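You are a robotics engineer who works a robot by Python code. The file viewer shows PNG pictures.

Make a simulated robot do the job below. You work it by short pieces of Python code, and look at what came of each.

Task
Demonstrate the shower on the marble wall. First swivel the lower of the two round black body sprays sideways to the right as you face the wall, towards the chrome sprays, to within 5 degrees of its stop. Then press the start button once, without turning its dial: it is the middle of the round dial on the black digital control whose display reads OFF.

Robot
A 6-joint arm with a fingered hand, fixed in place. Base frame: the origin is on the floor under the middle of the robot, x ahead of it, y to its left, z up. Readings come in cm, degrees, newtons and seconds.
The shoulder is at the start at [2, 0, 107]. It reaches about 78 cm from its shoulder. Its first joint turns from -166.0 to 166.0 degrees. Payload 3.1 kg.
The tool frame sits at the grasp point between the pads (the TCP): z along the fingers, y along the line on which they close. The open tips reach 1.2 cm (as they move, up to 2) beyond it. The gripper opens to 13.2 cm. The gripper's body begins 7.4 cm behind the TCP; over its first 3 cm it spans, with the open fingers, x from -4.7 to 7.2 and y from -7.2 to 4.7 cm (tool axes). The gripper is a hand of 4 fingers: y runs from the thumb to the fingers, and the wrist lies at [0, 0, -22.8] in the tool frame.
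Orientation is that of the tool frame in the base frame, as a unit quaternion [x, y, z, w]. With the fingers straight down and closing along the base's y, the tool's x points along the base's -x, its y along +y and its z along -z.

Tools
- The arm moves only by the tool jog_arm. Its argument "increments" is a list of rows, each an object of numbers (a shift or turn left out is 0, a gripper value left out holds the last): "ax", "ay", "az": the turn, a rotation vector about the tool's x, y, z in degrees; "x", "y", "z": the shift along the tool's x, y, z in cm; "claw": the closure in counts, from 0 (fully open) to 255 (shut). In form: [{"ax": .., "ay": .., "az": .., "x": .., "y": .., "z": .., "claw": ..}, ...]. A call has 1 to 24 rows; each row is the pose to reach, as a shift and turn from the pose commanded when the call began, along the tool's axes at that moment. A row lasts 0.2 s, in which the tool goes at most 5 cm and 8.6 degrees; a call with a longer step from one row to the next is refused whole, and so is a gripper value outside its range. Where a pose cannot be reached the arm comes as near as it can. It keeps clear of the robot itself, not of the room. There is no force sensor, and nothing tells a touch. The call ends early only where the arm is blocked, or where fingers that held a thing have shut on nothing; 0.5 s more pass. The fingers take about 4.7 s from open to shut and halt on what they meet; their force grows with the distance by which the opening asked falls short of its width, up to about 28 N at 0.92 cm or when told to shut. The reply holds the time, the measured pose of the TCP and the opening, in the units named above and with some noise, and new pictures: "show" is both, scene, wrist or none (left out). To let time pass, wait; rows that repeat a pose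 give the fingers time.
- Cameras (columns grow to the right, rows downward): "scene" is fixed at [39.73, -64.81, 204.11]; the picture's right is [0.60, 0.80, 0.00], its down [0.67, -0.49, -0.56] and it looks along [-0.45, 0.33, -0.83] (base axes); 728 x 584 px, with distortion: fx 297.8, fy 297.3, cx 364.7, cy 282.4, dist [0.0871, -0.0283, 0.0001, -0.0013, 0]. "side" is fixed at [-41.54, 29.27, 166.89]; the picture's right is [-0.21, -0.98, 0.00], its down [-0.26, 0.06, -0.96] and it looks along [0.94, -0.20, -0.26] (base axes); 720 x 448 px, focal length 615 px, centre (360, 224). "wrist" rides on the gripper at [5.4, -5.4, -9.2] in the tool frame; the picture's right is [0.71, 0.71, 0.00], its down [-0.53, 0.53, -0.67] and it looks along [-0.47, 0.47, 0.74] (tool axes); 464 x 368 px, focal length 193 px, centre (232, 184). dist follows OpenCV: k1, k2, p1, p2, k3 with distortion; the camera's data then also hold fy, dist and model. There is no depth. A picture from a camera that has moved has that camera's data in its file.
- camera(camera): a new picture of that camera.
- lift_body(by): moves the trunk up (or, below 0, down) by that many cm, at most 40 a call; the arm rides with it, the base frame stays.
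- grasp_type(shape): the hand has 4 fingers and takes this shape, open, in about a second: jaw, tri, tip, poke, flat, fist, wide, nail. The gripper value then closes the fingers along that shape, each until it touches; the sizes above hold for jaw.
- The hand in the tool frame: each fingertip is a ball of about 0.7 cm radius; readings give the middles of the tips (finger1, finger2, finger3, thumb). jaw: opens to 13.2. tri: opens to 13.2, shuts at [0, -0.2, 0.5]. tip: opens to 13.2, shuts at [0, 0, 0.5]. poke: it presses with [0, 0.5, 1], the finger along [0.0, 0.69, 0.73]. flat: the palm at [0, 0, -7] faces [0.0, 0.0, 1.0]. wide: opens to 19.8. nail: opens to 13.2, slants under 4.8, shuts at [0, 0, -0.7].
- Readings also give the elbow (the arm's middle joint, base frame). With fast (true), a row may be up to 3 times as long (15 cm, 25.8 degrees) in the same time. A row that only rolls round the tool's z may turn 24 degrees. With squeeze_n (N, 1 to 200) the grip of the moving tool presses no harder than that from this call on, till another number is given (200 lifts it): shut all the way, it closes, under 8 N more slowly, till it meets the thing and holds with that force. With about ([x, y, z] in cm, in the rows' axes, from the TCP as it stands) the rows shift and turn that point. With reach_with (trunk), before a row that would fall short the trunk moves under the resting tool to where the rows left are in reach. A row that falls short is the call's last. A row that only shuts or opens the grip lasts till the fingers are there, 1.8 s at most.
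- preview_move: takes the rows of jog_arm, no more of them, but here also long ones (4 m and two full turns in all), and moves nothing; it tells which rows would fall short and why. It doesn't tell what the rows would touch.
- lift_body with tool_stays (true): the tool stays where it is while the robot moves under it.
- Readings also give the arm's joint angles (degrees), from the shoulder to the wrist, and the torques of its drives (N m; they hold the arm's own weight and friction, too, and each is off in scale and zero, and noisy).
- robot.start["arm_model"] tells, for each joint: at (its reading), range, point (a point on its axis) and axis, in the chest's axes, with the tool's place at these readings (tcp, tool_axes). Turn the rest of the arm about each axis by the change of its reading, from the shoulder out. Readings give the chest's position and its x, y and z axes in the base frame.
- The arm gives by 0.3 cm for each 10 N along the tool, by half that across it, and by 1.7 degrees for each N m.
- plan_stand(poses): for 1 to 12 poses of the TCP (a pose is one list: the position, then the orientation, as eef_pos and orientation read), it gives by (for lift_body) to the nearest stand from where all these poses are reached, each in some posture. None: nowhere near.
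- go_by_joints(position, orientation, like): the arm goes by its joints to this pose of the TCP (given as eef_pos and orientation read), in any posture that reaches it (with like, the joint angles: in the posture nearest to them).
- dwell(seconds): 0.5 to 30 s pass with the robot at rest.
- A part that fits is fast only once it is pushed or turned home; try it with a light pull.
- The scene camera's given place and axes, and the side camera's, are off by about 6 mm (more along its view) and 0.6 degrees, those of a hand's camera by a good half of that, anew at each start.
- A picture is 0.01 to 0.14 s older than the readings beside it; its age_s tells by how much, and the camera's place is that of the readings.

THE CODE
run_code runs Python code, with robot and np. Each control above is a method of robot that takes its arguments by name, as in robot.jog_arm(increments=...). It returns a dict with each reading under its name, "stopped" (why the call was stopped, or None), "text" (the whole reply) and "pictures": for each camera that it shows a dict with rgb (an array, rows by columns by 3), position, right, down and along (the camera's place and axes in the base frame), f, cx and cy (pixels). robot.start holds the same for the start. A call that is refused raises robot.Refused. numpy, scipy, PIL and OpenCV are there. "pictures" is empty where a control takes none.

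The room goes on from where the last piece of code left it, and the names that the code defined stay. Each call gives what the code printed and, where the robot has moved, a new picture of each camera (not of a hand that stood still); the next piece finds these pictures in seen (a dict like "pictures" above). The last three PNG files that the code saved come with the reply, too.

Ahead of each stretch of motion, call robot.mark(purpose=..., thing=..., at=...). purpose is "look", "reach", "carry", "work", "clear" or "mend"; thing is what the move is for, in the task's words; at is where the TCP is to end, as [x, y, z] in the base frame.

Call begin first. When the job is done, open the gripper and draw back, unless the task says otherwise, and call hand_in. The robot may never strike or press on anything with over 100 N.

Request:
begin()

```text
The code runs in /workdir/runs/start0.
time: 0.0
eef_pos: [43.92, 4.03, 118.99]
orientation: [-0.001, 1.0, 0.0, 0.0]
opening: 13.16
shape: jaw
fingertips: [[7.25, 0.02, 0.53], [-0.04, 7.17, 0.5], [-7.21, -0.01, 0.49], [-0.08, -7.31, 0.47]]
joint angles: [-5.5, 35.8, 0.0, 29.7, 0.0, 114.5, -84.5]
joint torques: [-0.92, -9.94, -0.53, -4.57, -0.33, -0.13, 0.1]
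elbow: [20.88, 1.75, 127.42]
trunk travel left (down, up): [-19.4, 19.1]
chest position: [0.08, 0.04, 107.26]
chest axes: [[1.0, 0.0, -0.0006], [0.0, 1.0, -0.0004], [0.0006, 0.0004, 1.0]]
at 0 s; pictures: scene, wrist, side
```

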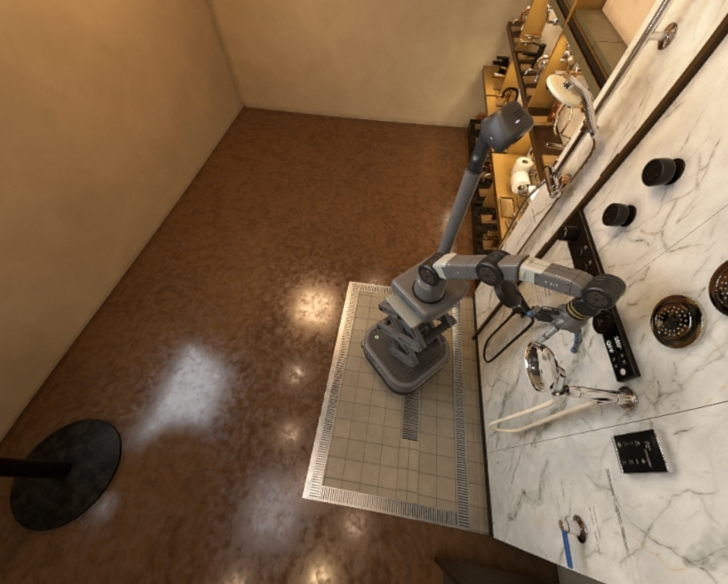

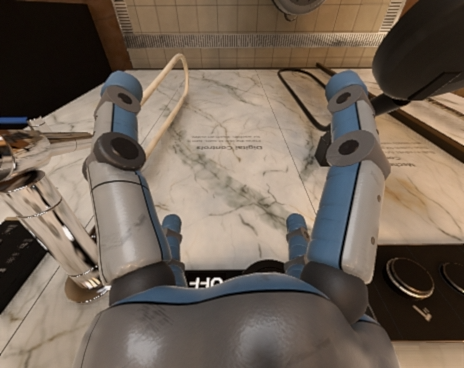

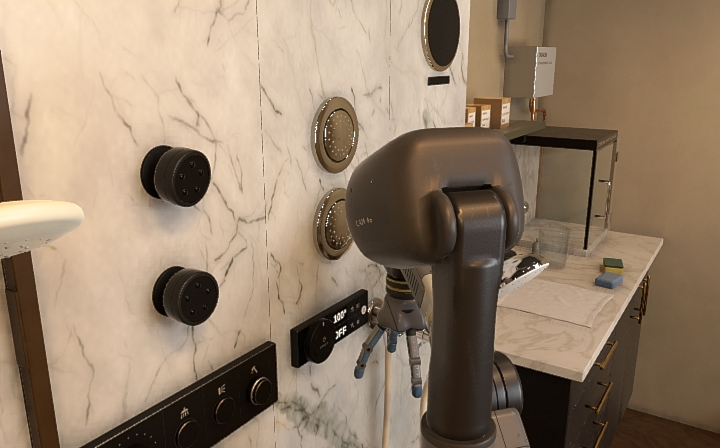

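```python
import numpy as np, cv2
from PIL import Image
s=robot.start
print(s.keys())
for k,v in s['pictures'].items():
    print(k,{a:b for a,b in v.items() if a!='rgb'})
print(s['arm_model'])
print(s['text'])
def crop(p,x0,y0,x1,y1,sc,name,grid=None):
    im=p['rgb'] if isinstance(p,dict) else p
    c=cv2.resize(np.ascontiguousarray(im[y0:y1,x0:x1]),None,fx=sc,fy=sc,interpolation=cv2.INTER_CUBIC)
    Image.fromarray(c).save(name)
P=s['pictures']
crop(P['side'],120,120,400,400,4,'a.png')
crop(P['scene'],520,130,728,420,4,'b.png')
```

```text
dict_keys(['stopped', 'text', 'time', 'eef_pos', 'orientation', 'opening', 'shape', 'fingertips', 'joint angles', 'joint torques', 'elbow', 'trunk travel left (down, up)', 'chest position', 'chest axes', 'pictures', 'arm_model'])
scene {'position': array([ 39.73, -64.81, 204.11]), 'right': array([0.596, 0.803, 0.   ]), 'down': array([ 0.6667, -0.4949, -0.5573]), 'along': array([-0.4475,  0.3321, -0.8303]), 'f': 297.8, 'cx': 364.7, 'cy': 282.4, 'fy': 297.3, 'dist': array([ 0.0871, -0.0283,  0.0001, -0.0013,  0.    ]), 'model': 'radial', 'age_s': 0.053}
wrist {'position': array([ 38.37,  -1.34, 128.4 ]), 'right': array([-7.069e-01,  7.074e-01,  5.000e-04]), 'down': array([0.5269, 0.5261, 0.6675]), 'along': array([ 0.4718,  0.4722, -0.7446]), 'f': 193.0, 'cx': 232.0, 'cy': 184.0, 'age_s': 0.045}
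side {'position': array([-41.54,  29.27, 166.89]), 'right': array([-0.2088, -0.978 ,  0.    ]), 'down': array([-0.2579,  0.0551, -0.9646]), 'along': array([ 0.9433, -0.2014, -0.2638]), 'f': 615.4, 'cx': 360.0, 'cy': 224.0, 'age_s': 0.029}
{'at': [-5.53, 35.81, 0.0, 29.73, 0.0, 114.46, -84.47], 'range': [[-164.0, 164.0], [-84.0, 118.0], [0.0, 0.0], [2.0, 147.0], [-164.0, 164.0], [-115.0, 115.0], [-172.0, 172.0]], 'point': [[1.94, -0.04, -15.28], [1.94, -0.05, -0.17], [6.73, 0.42, 6.51], [20.63, 1.76, 20.15], [27.08, 2.38, 26.79], [43.73, 3.99, 34.41], [43.73, 3.99, 27.41]], 'axis': [[0.0006, 0.0004, -1.0], [-0.0964, 0.9953, 0.0004], [0.0, 0.0, 0.0], [-0.0964, 0.9953, 0.0004], [0.9058, 0.0876, 0.4146], [-0.0964, 0.9953, 0.0003], [0.0006, 0.0004, -1.0]], 'slides': [False, False, False, False, False, False, False], 'tcp': [43.74, 4.0, 11.62], 'tool_axes': [[-1.0, 0.0001, -0.0006], [0.0001, 1.0, 0.0004], [0.0006, 0.0004, -1.0]]}
time: 0.0
eef_pos: [43.92, 4.03, 118.99]
orientation: [-0.001, 1.0, 0.0, 0.0]
opening: 13.16
shape: jaw
fingertips: [[7.25, 0.02, 0.53], [-0.04, 7.17, 0.5], [-7.21, -0.01, 0.49], [-0.08, -7.31, 0.47]]
joint angles: [-5.5, 35.8, 0.0, 29.7, 0.0, 114.5, -84.5]
joint torques: [-0.92, -9.94, -0.53, -4.57, -0.33, -0.13, 0.1]
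elbow: [20.88, 1.75, 127.42]
trunk travel left (down, up): [-19.4, 19.1]
chest position: [0.08, 0.04, 107.26]
chest axes: [[1.0, 0.0, -0.0006], [0.0, 1.0, -0.0004], [0.0006, 0.0004, 1.0]]
at 0 s; pictures: a.png, b.png
```

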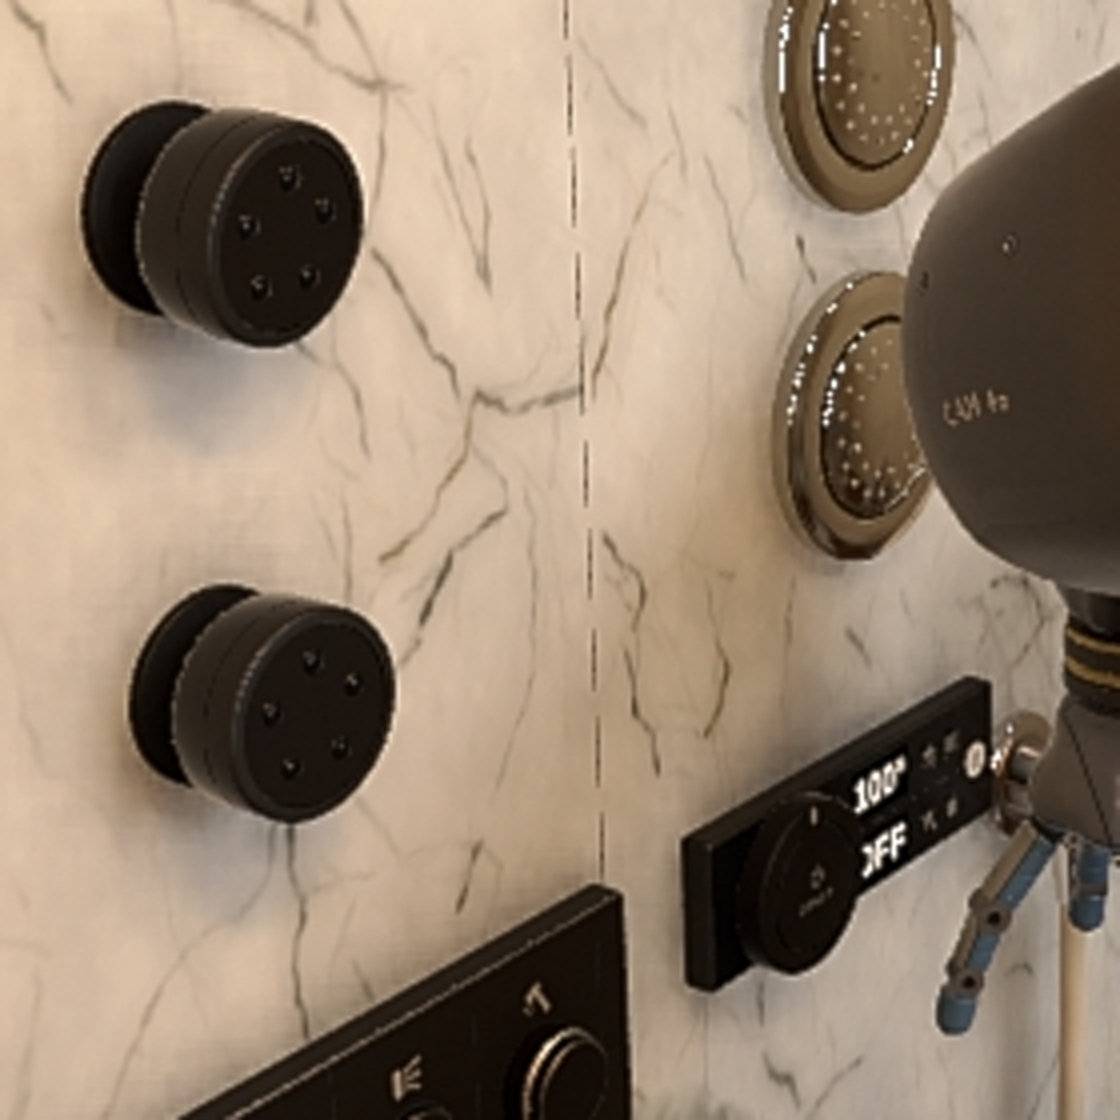

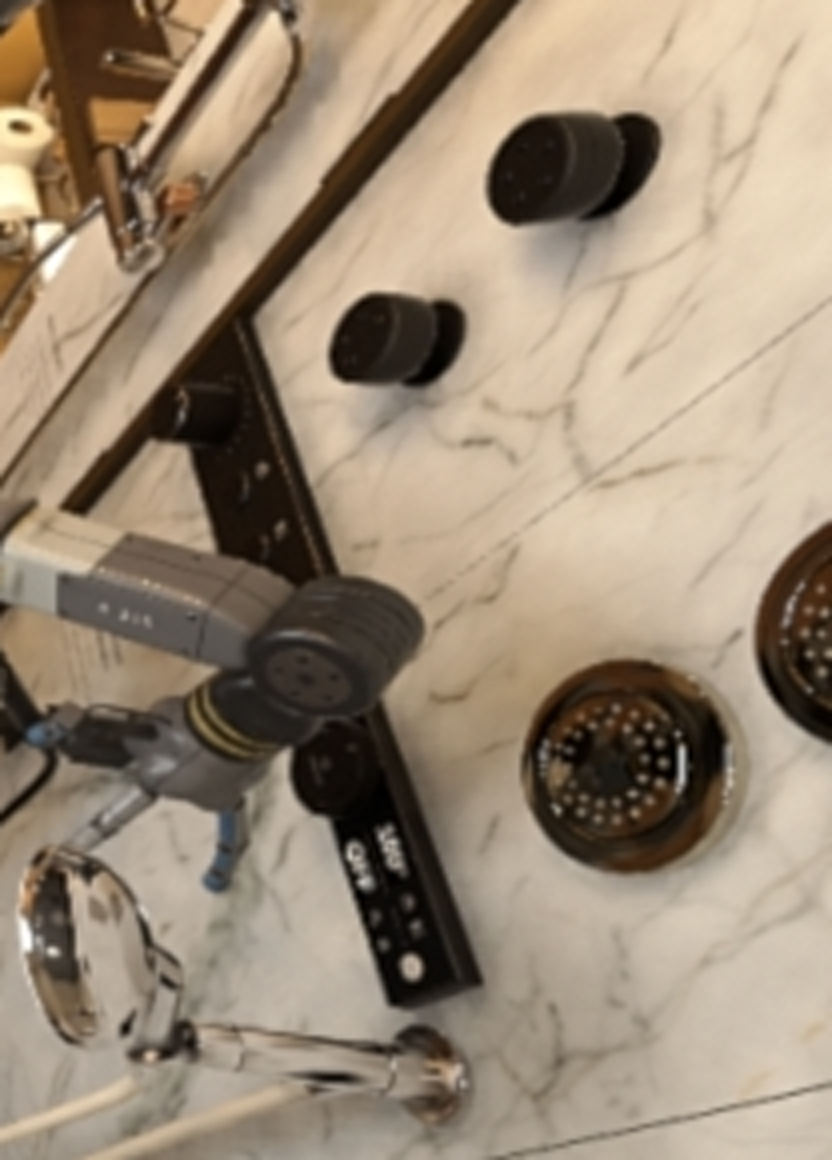

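```python
def avg(cam,n=8):
    ims=[]
    for i in range(n):
        r=robot.camera(camera=cam); p=r['pictures'][cam]; ims.append(p['rgb'].astype(float))
    p=dict(p); p['rgbf']=np.mean(ims,0); p['rgb']=np.clip(p['rgbf']+.5,0,255).astype(np.uint8); return p
A={c:avg(c) for c in ['scene','side','wrist']}
def cropg(p,x0,y0,x1,y1,sc,name=None,gamma=0.6,step=10,pts=None):
    im=p.get('rgbf',p['rgb']).astype(np.float32)
    c=cv2.resize(np.ascontiguousarray(im[y0:y1,x0:x1]),None,fx=sc,fy=sc,interpolation=cv2.INTER_CUBIC)
    c=(np.clip(c/255,0,1)**gamma*255).astype(np.uint8).copy()
    for x in range((x0//step+1)*step,x1,step):
        X=int((x-x0+.5)*sc); cv2.line(c,(X,0),(X,8),(0,255,0),1); cv2.putText(c,str(x),(X-12,20),0,0.4,(0,255,0),1)
    for y in range((y0//step+1)*step,y1,step):
        Y=int((y-y0+.5)*sc); cv2.line(c,(0,Y),(8,Y),(0,255,0),1); cv2.putText(c,str(y),(10,Y+4),0,0.4,(0,255,0),1)
    if pts is not None:
        for q in pts:
            cv2.circle(c,(int((q[0]-x0+.5)*sc),int((q[1]-y0+.5)*sc)),1,(0,255,255),-1)
    if name: Image.fromarray(c).save(name)
    return c
cropg(A['side'],140,250,235,340,10,'a.png')
cropg(A['scene'],590,145,700,240,9,'b.png')
cropg(A['side'],280,280,385,380,9,'c.png')
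```

```text
at 0 s; pictures: a.png, b.png, c.png
```

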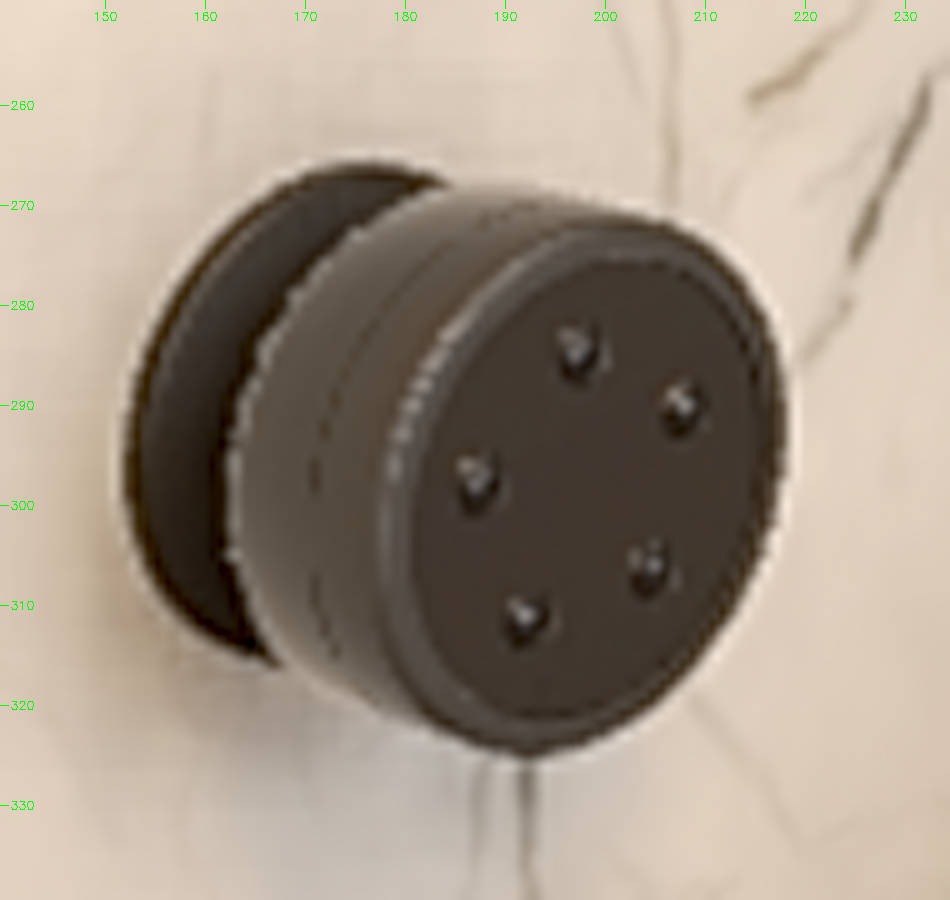

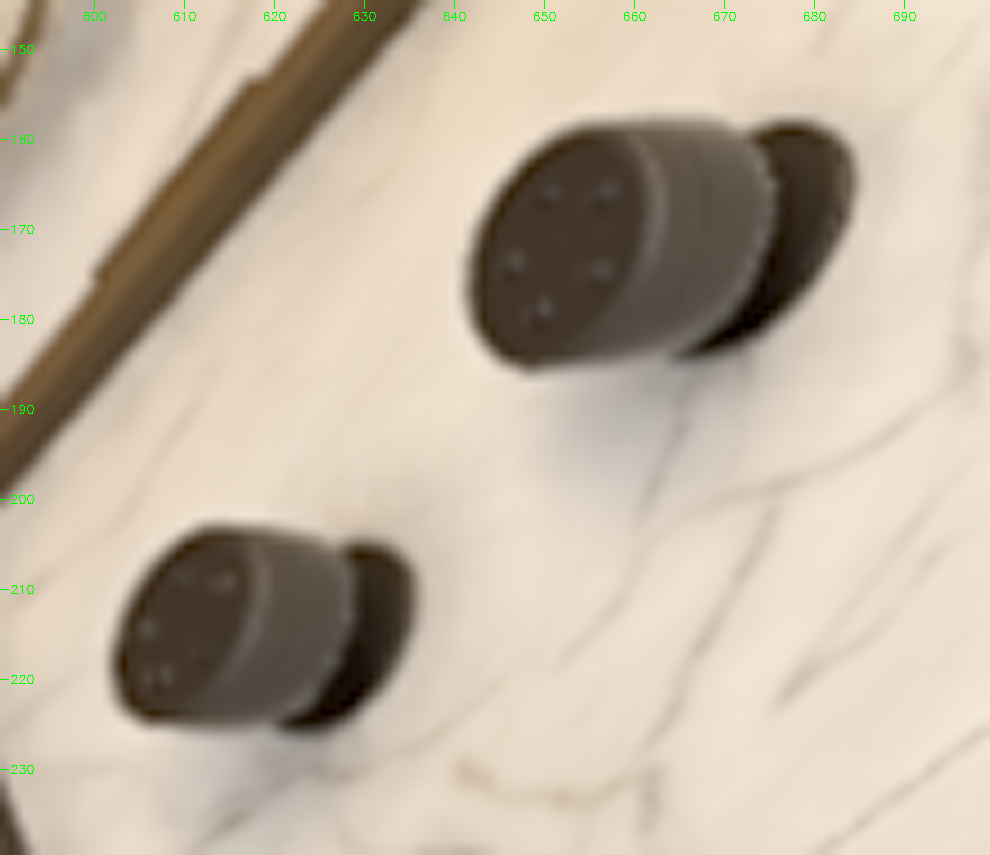

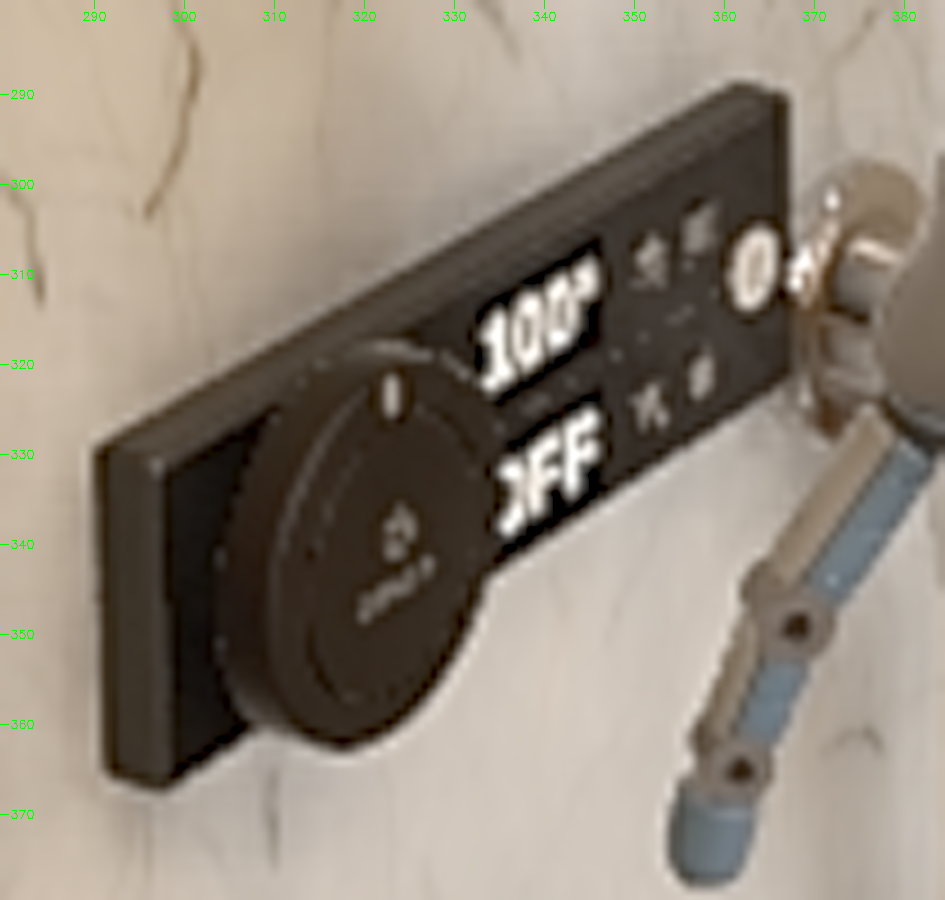

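```python
cropg(A['scene'],560,290,660,410,8,'a.png')
cropg(A['side'],130,135,225,225,10,'b.png')
cropg(A['wrist'],0,0,464,368,2.5,'c.png',step=50,gamma=.7)
```

```text
at 0 s; pictures: a.png, b.png, c.png
```

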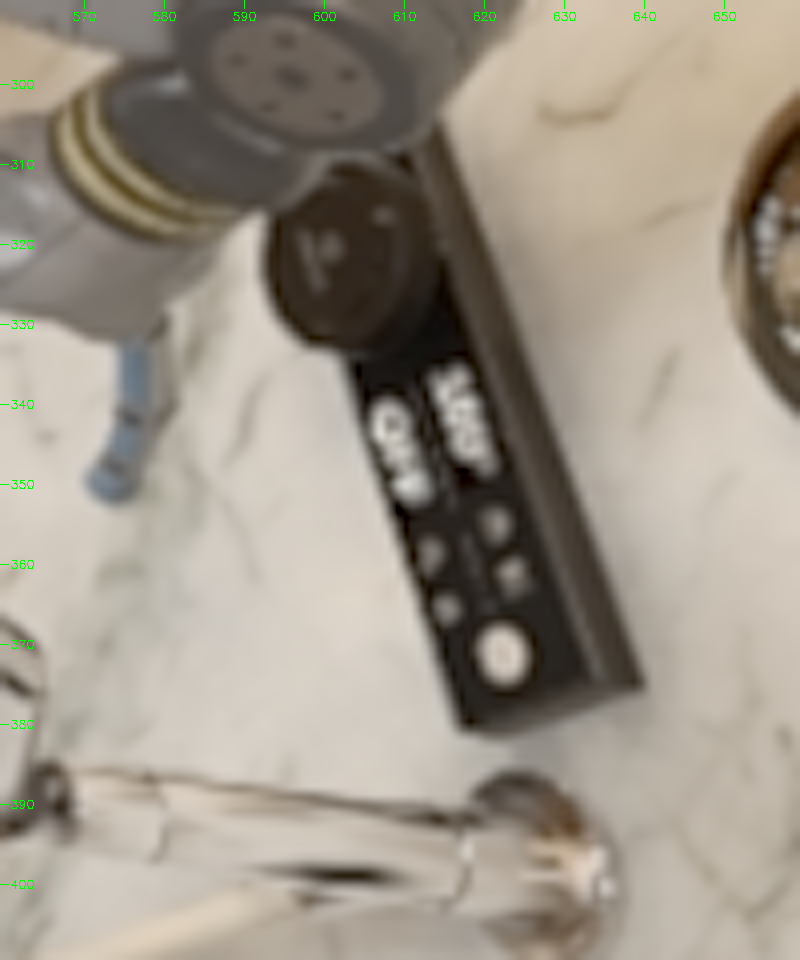

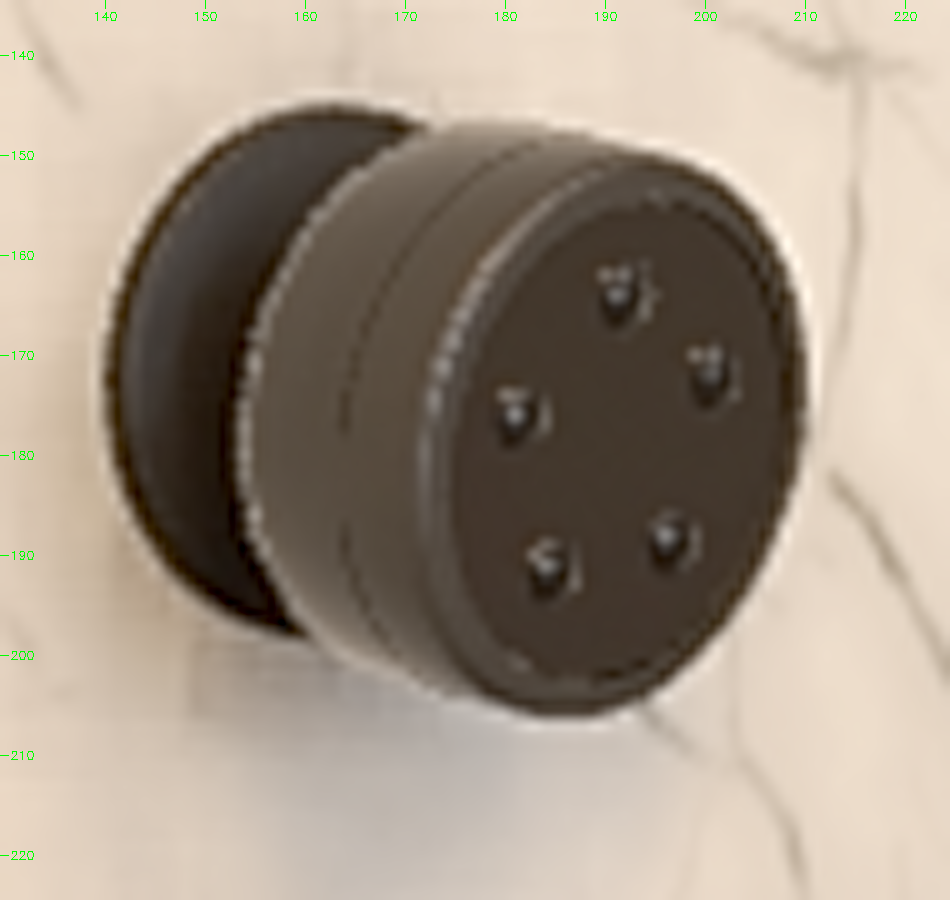

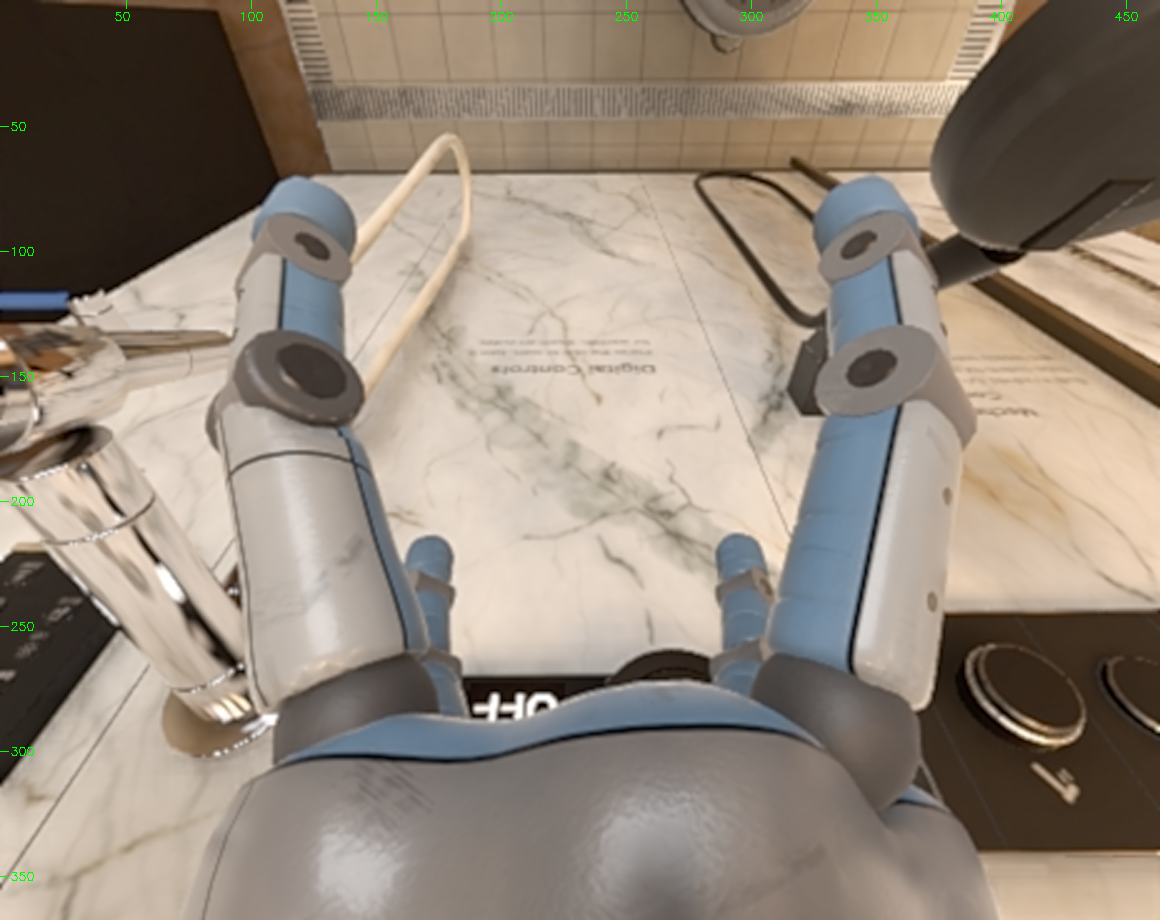

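```python
from scipy.spatial.transform import Rotation as Rot
from scipy.optimize import least_squares
np.set_printoptions(precision=2,suppress=True,linewidth=150)
def Rc(p): return np.array([p['right'],p['down'],p['along']],float)
def KD(p):
    K=np.array([[p['f'],0,p['cx']],[0,p.get('fy',p['f']),p['cy']],[0,0,1]],float)
    return K,np.array(p.get('dist',np.zeros(5)),float)
def ray(p,uv):
    K,D=KD(p)
    n=cv2.undistortPointsIter(np.array(uv,float).reshape(1,1,2),K,D,None,None,(3,100,1e-9)).ravel()
    d=Rc(p).T@np.array([n[0],n[1],1]); return d/np.linalg.norm(d)
def proj(p,X):
    X=np.atleast_2d(X); c=(X-p['position'])@Rc(p).T
    K,D=KD(p); x=c[:,0]/c[:,2]; y=c[:,1]/c[:,2]; r2=x*x+y*y
    k=1+D[0]*r2+D[1]*r2**2+D[4]*r2**3
    xd=x*k+2*D[2]*x*y+D[3]*(r2+2*x*x); yd=y*k+D[2]*(r2+2*y*y)+2*D[3]*x*y
    return np.stack([K[0,0]*xd+K[0,2],K[1,1]*yd+K[1,2]],1)
def tri(obs):
    M=np.zeros((3,3));b=np.zeros(3)
    for p,uv in obs:
        d=ray(p,uv);Q=np.eye(3)-np.outer(d,d);M+=Q;b+=Q@p['position']
    X=np.linalg.solve(M,b)
    return X,[np.linalg.norm(np.cross(X-p['position'],ray(p,uv))) for p,uv in obs]
pairs={'low_face':((197.8,298.2),(609.7,213.6)),
'up_face':((190.9,178.4),(652.0,171.6)),
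'dial_icon':((323.8,338.7),(600.8,320.4)),
'dial_tick':((323,323.4),(607.4,316.3)),
'white':((363.4,309.2),(622.3,371.2)),
'panel_tr_back':((362,288.5),(640.3,375.3)),
'panel_br_front':((367.5,321.5),(617,380.5)),
'i1':((352,308.5),(621.5,355)),
'i4':((357.5,321.5),(615.2,365.5)),
}
T={}
for k,(a,b) in pairs.items():
    T[k],e=tri([(A['side'],a),(A['scene'],b)]);print(k,T[k],np.array(e))
R0=Rot.from_quat(s['orientation']).as_matrix()
tips=np.array(s['eef_pos'])+np.array(s['fingertips'])@R0.T
print(tips)
for c in A: print(c,proj(A[c],tips))
def onz(p,uv,z):
    d=ray(p,uv);return p['position']+d*(z-p['position'][2])/d[2]
a=onz(A['wrist'],(135,68.5),0);b=onz(A['wrist'],(370,69.5),0);print(a,b,np.degrees(np.arctan2(*(b-a)[[1,0]])))
a=onz(A['scene'],(492,535),0);b=onz(A['scene'],(478,345),0);print(a,b,np.degrees(np.arctan2(*(b-a)[[1,0]])))
```

```text
low_face [ 28.29  33.79 139.4 ] [0.06 0.06]
up_face [ 28.81  33.69 153.74] [0.13 0.13]
dial_icon [ 48.02  15.79 122.74] [0.44 0.44]
dial_tick [ 48.09  15.87 125.38] [0.43 0.43]
white [ 59.52   6.67 122.14] [0.54 0.54]
panel_tr_back [ 61.84   6.46 125.27] [0.5 0.5]
panel_br_front [ 60.74   5.63 119.1 ] [0.52 0.52]
i1 [ 56.71   9.38 123.72] [0.49 0.49]
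i4 [ 58.     8.08 120.52] [0.54 0.54]
[[ 36.67   4.04 118.46]
 [ 43.95  11.2  118.49]
 [ 51.13   4.03 118.5 ]
 [ 44.01  -3.28 118.52]]
scene [[535.58 319.52]
 [571.51 324.39]
 [580.33 356.14]
 [542.13 351.  ]]
side [[416.07 392.94]
 [358.88 373.94]
 [391.17 349.03]
 [445.95 364.28]]
wrist [[337.6   84.67]
 [291.66 219.38]
 [168.72 219.65]
 [118.21  85.6 ]]
[ 95.79 -23.58   0.  ] [-0.62 73.64  0.  ] 134.76078263557253
[ 92.98 -23.45   0.  ] [21.31 49.71  0.  ] 134.40779810010125
at 0 s; pictures: none, as the robot has not moved
```

```python
cropg(A['scene'],480,260,610,410,7,'a.png',pts=proj(A['scene'],tips))
cropg(A['side'],340,310,450,410,8,'b.png',pts=proj(A['side'],tips))
cropg(A['side'],60,200,560,448,2.4,'c.png',step=20)
```

```text
at 0 s; pictures: a.png, b.png, c.png
```

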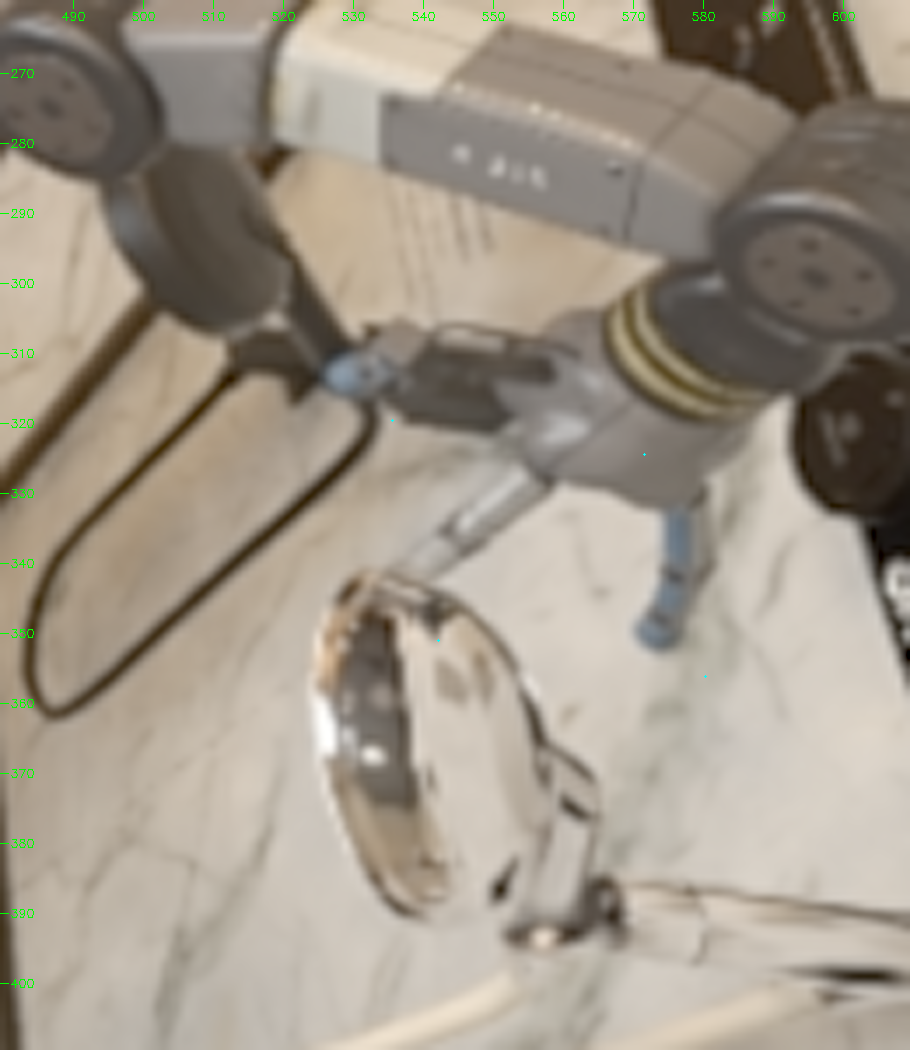

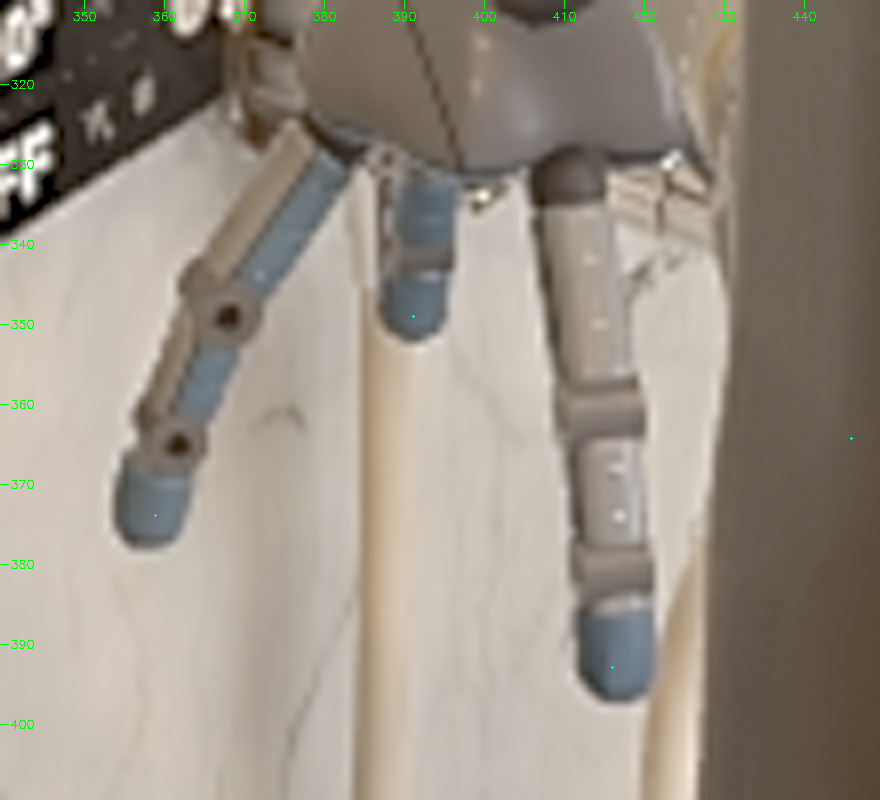

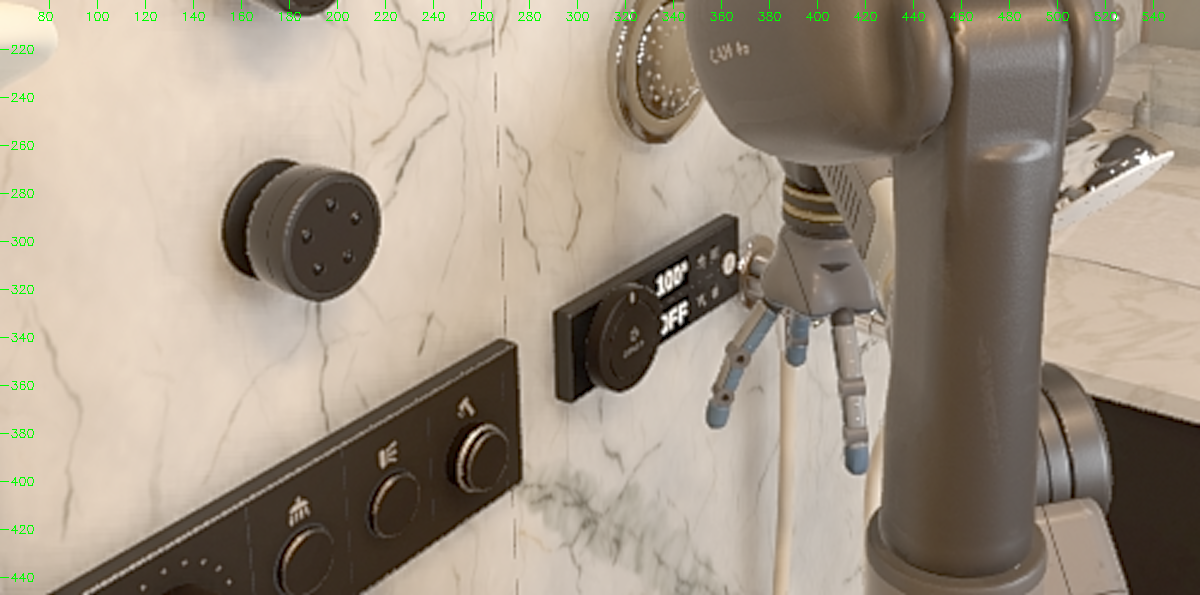

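```python
def adj(p,x):
    q=dict(p);R=Rot.from_rotvec(np.radians(x[:3])).as_matrix()@Rc(p)
    q['right'],q['down'],q['along']=R;q['position']=p['position']+Rc(p).T@x[3:6]
    q['cx']=p['cx']-.5;q['cy']=p['cy']-.5
    return q
known=[('scene',tips[0],(528.3,313.0)),('scene',tips[2],(573.2,349.8)),
('side',tips[0],(416.6,392.4)),('side',tips[1],(358.0,373.6)),('side',tips[2],(391.2,348.0)),
('wrist',tips[1],(295.5,222.5)),('wrist',tips[2],(171.5,223)),('wrist',tips[0],(345,89)),('wrist',tips[3],(121.5,89.5))]
obs={k:[('side',a),('scene',b)] for k,(a,b) in pairs.items()}
obs['btn3']=[('side',(262,390.5)),('wrist',(409.5,274))]
obs['icon3']=[('side',(254,369.5)),('wrist',(422,312))]
sig={'scene':.5,'side':.6,'wrist':2}
def cams(x): return {c:adj(A[c],x[6*i:6*i+6]) for i,c in enumerate(['scene','side','wrist'])}
def res(x):
    C=cams(x);r=[]
    for c,X,uv in known: r+=list((proj(C[c],X)[0]-uv)/(sig[c]*1.5))
    for j,(k,o) in enumerate(obs.items()):
        X=x[18+3*j:21+3*j]
        for c,uv in o: r+=list((proj(C[c],X)[0]-uv)/sig[c])
    r+=list(x[:18]/np.r_[[.6]*3,.6,.6,1,[.6]*3,.6,.6,1,[.35]*3,.35,.35,.5])
    return np.array(r)
x0=np.r_[np.zeros(18),np.concatenate([tri([(A[c],uv) for c,uv in o])[0] for o in obs.values()])]
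o=least_squares(res,x0);xc=o.x;print(xc[:18].reshape(3,6),o.cost);print(o.fun)
C=cams(xc)
U=np.array([1,-1,0])/2**.5;W=np.array([1,1,0])/2**.5;Z=np.array([0,0,1.]);F=np.array([U,W,Z])
for j,k in enumerate(obs): T[k]=xc[18+3*j:21+3*j];print(k,T[k],F@T[k])
for k,ob in {'head':[('side',(432,190)),('scene',(507,125))],'chrome_hs':[('side',(520,274)),('scene',(541,367))],'black_hs':[('wrist',(435,40)),('scene',(509,293))]}.items():
    X,e=tri([(C[c],uv) for c,uv in ob]);print(k,X,F@X,np.array(e))
```

```text
[[ 0.86 -0.59  0.02  0.6   0.32  0.39]
 [ 0.1  -0.02  0.09 -0.12 -0.1   0.15]
 [ 0.07  0.01 -0.17 -0.28 -0.23  0.08]] 5.79685417850713
[ 1.23  0.45 -0.46 -0.51 -0.65 -0.11  0.82 -0.49 -0.18  0.24 -0.17 -0.34 -0.01 -0.3  -0.4  -0.45  0.31 -0.08 -0.13 -0.17 -0.25  0.22 -0.   -0.
 -0.    0.01 -0.11 -0.12 -0.17  0.1   0.04  0.04  0.06 -0.03  0.15  0.15  0.19 -0.1   0.09  0.09  0.1  -0.06 -0.25 -0.24 -0.32  0.16  0.04  0.04
  0.05 -0.03  0.09  0.09  0.11 -0.06  0.1   0.28 -0.14  0.7   0.03  0.11 -0.06  0.23  1.43 -0.98  0.03  1.    0.53  0.39  0.17 -0.03  0.15 -0.2
 -0.16  0.15  0.19  0.03 -0.48 -0.8  -0.67  0.16]
low_face [ 30.52  33.97 138.48] [ -2.43  45.6  138.48]
up_face [ 30.83  33.77 153.12] [ -2.08  45.68 153.12]
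dial_icon [ 50.25  15.74 121.89] [ 24.4   46.66 121.89]
dial_tick [ 50.28  15.82 124.59] [ 24.37  46.74 124.59]
white [ 61.65   6.55 121.46] [ 38.96  48.23 121.46]
panel_tr_back [ 63.92   6.34 124.66] [ 40.72  49.68 124.66]
panel_br_front [ 62.94   5.51 118.37] [ 40.6   48.4  118.37]
i1 [ 58.85   9.27 123.03] [ 35.06  48.17 123.03]
i4 [ 60.18   7.98 119.79] [ 36.91  48.19 119.79]
btn3 [ 40.01  26.47 119.53] [  9.58  47.01 119.53]
icon3 [ 40.97  27.45 122.55] [  9.56  48.38 122.55]
head [ -0.99  15.37 157.58] [-11.57  10.17 157.58] [0.19 0.19]
chrome_hs [ 47.47 -16.78 131.83] [ 45.43  21.7  131.83] [0.2 0.2]
black_hs [ 26.95  13.11 107.52] [  9.79  28.32 107.52] [0.75 0.75]
at 0 s; pictures: none, as the robot has not moved
```

```python
from scipy import ndimage as ndi
def contour(p,box,thr=135,sc=4):
    x0,y0,x1,y1=box
    g=p.get('rgbf',p['rgb']).astype(np.float32)[y0:y1,x0:x1].mean(2)
    g=cv2.resize(g,None,fx=sc,fy=sc,interpolation=cv2.INTER_CUBIC)
    cs,_=cv2.findContours((g<thr).astype(np.uint8),cv2.RETR_EXTERNAL,cv2.CHAIN_APPROX_NONE)
    c=max(cs,key=cv2.contourArea)[:,0,:].astype(float)
    return ((c+.5)/sc-.5+[x0,y0])[::4]
th=np.linspace(0,2*np.pi,90,endpoint=False)
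def circ(c,n,r):
    a=np.cross(Z,n);a/=np.linalg.norm(a);b=np.cross(n,a)
    return c+r*(np.outer(np.cos(th),a)+np.outer(np.sin(th),b))
from scipy.spatial import ConvexHull
def sd(poly,pts):
    e=ConvexHull(poly).equations
    return (pts@e[:,:2].T+e[:,2]).max(1)
def nvec(yaw,pit):
    y,p=np.radians([yaw,pit]);return (-W*np.cos(y)+U*np.sin(y))*np.cos(p)+Z*np.sin(p)
def model(base,yaw,pit,g):
    # g: flange r, head R, pivot dist, back dist, front dist (from the wall)
    rf,R,dp,db,df=g;b=F.T@base;n=nvec(yaw,pit);pv=b-W*dp
    fl=np.vstack([circ(b,-W,rf),circ(b-W*.3,-W,rf)])
    hd=np.vstack([circ(pv+n*(db-dp),n,R),circ(pv+n*(df-.2-dp),n,R),circ(pv+n*(df-dp),n,R-.2)])
    return fl,hd,pv+n*(df-dp)
K={('low','side'):contour(A['side'],(145,258,225,330),115),('up','side'):contour(A['side'],(132,138,216,212),120),
('low','scene'):contour(A['scene'],(597,198,640,229),115),('up','scene'):contour(A['scene'],(637,152,690,190),115)}
def res2(x):
    r=[]
    for i,k in enumerate(['low','up']):
        fl,hd,fc=model(x[5*i:5*i+3],x[5*i+3],x[5*i+4],[x[10],x[11],2.0,x[12],x[13]])
        for j,c in enumerate(['side','scene']):
            pts=K[k,c]
            r+=list(np.minimum(sd(proj(C[c],fl),pts),sd(proj(C[c],hd),pts)))
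            r+=list(2*(proj(C[c],fc)[0]-pairs[k+'_face'][j]))
    return np.array(r)
o2=least_squares(res2,[-2.4,50.5,138.5,0,0,-2.1,50.5,153.1,0,0,3,3.2,2.5,5.5],loss='soft_l1',f_scale=.5)
print(o2.x,np.std(o2.fun))
x=o2.x
fl,hd,fc=model(x[:3],x[3],x[4],[x[10],x[11],2.0,x[12],x[13]])
cropg(A['side'],140,250,235,340,10,'a.png',pts=proj(C['side'],np.vstack([fl,hd,fc])))
cropg(A['scene'],590,190,650,240,14,'b.png',pts=proj(C['scene'],np.vstack([fl,hd,fc])))
```

```text
[ -2.3   50.   138.21  -1.92   5.59  -2.27  49.99 153.21   4.62  -1.87   3.5    3.33   2.78   4.37] 1.1605891873021186
at 0 s; pictures: a.png, b.png
```

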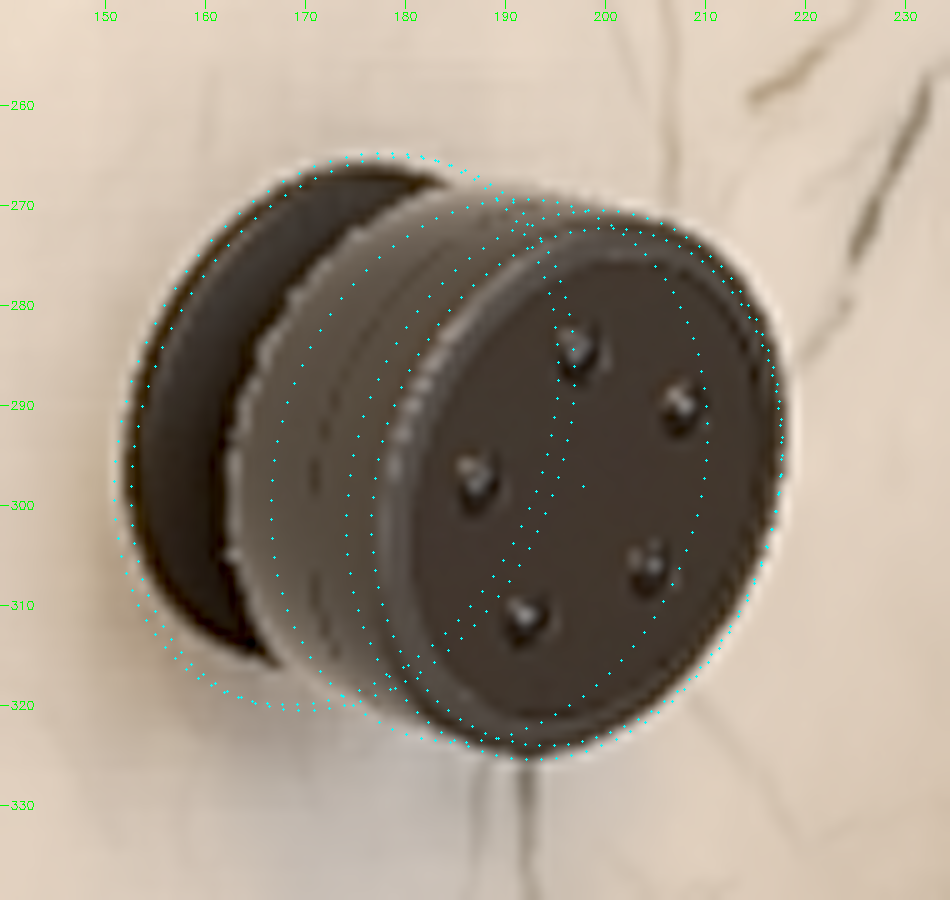

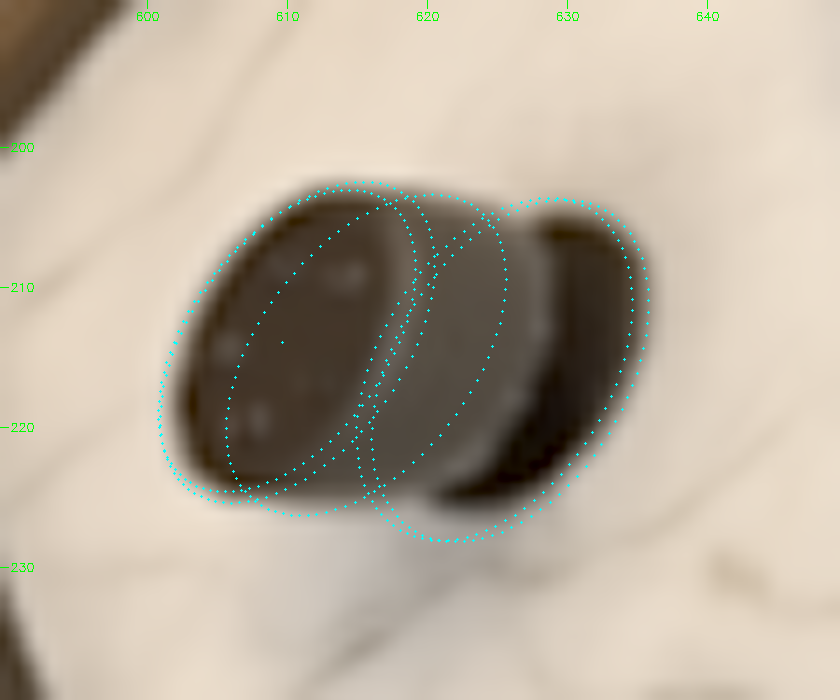

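```python
def contour2(p,box,thr=80):
    pts=contour(p,box,thr)
    g=p.get('rgbf',p['rgb']).astype(float).mean(2)
    t=np.roll(pts,-2,0)-np.roll(pts,2,0);t/=np.linalg.norm(t,axis=1)[:,None]+1e-9
    n=np.c_[t[:,1],-t[:,0]];n*=np.sign(((pts-pts.mean(0))*n).sum(1))[:,None]
    ss=np.linspace(-2.5,2.5,51);out=[]
    for q,m in zip(pts,n):
        v=ndi.map_coordinates(g,[q[1]+ss*m[1],q[0]+ss*m[0]],order=1)
        d=ndi.gaussian_filter1d(v,5,order=1,mode='nearest');out.append(q+m*ss[d.argmax()])
    return np.array(out)
K={('low','side'):contour2(A['side'],(145,258,225,330)),('up','side'):contour2(A['side'],(132,138,216,212)),
('low','scene'):contour2(A['scene'],(597,198,640,229)),('up','scene'):contour2(A['scene'],(637,152,690,190))}
rim={('low','side'):[(162.2,298),(162.8,306),(165,313),(164.5,286),(168.5,278.5),(175,272.3)],
('up','side'):[(153.2,180),(154,187),(156.5,193.5),(154.8,168),(159,158.5),(165,151.5)],
('low','scene'):[(629,211),(628,216.5),(625,221)],('up','scene'):[(675.8,167),(674.6,173),(671,179)]}
def res2(x):
    r=[]
    for i,k in enumerate(['low','up']):
        fl,hd,fc=model(x[5*i:5*i+3],x[5*i+3],x[5*i+4],[x[10],x[11],1.2,x[12],x[13]])
        for j,c in enumerate(['side','scene']):
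            pts=K[k,c];h=proj(C[c],hd)
            r+=list(np.minimum(sd(proj(C[c],fl),pts),sd(h,pts)))
            r+=list(3*sd(h,np.array(rim[k,c])))
            r+=list(2*(proj(C[c],fc)[0]-pairs[k+'_face'][j]))
    return np.array(r)
o2=least_squares(res2,[-2.4,50.,138.5,0,0,-2.1,50.,153.1,0,0,3,3.2,2,4.5],loss='soft_l1',f_scale=.3)
print(o2.x,np.std(o2.fun))
x=o2.x
fl,hd,fc=model(x[:3],x[3],x[4],[x[10],x[11],1.2,x[12],x[13]])
cropg(A['side'],140,250,235,340,10,'a.png',pts=proj(C['side'],np.vstack([fl,hd,fc])))
cropg(A['scene'],590,190,650,240,14,'b.png',pts=proj(C['scene'],np.vstack([fl,hd,fc])))
```

```text
[ -2.33  50.23 138.4    0.13   0.5   -2.37  50.24 153.47   6.01  -6.78   3.13   3.28   2.     4.79] 0.9607755689633823
at 0 s; pictures: a.png, b.png
```

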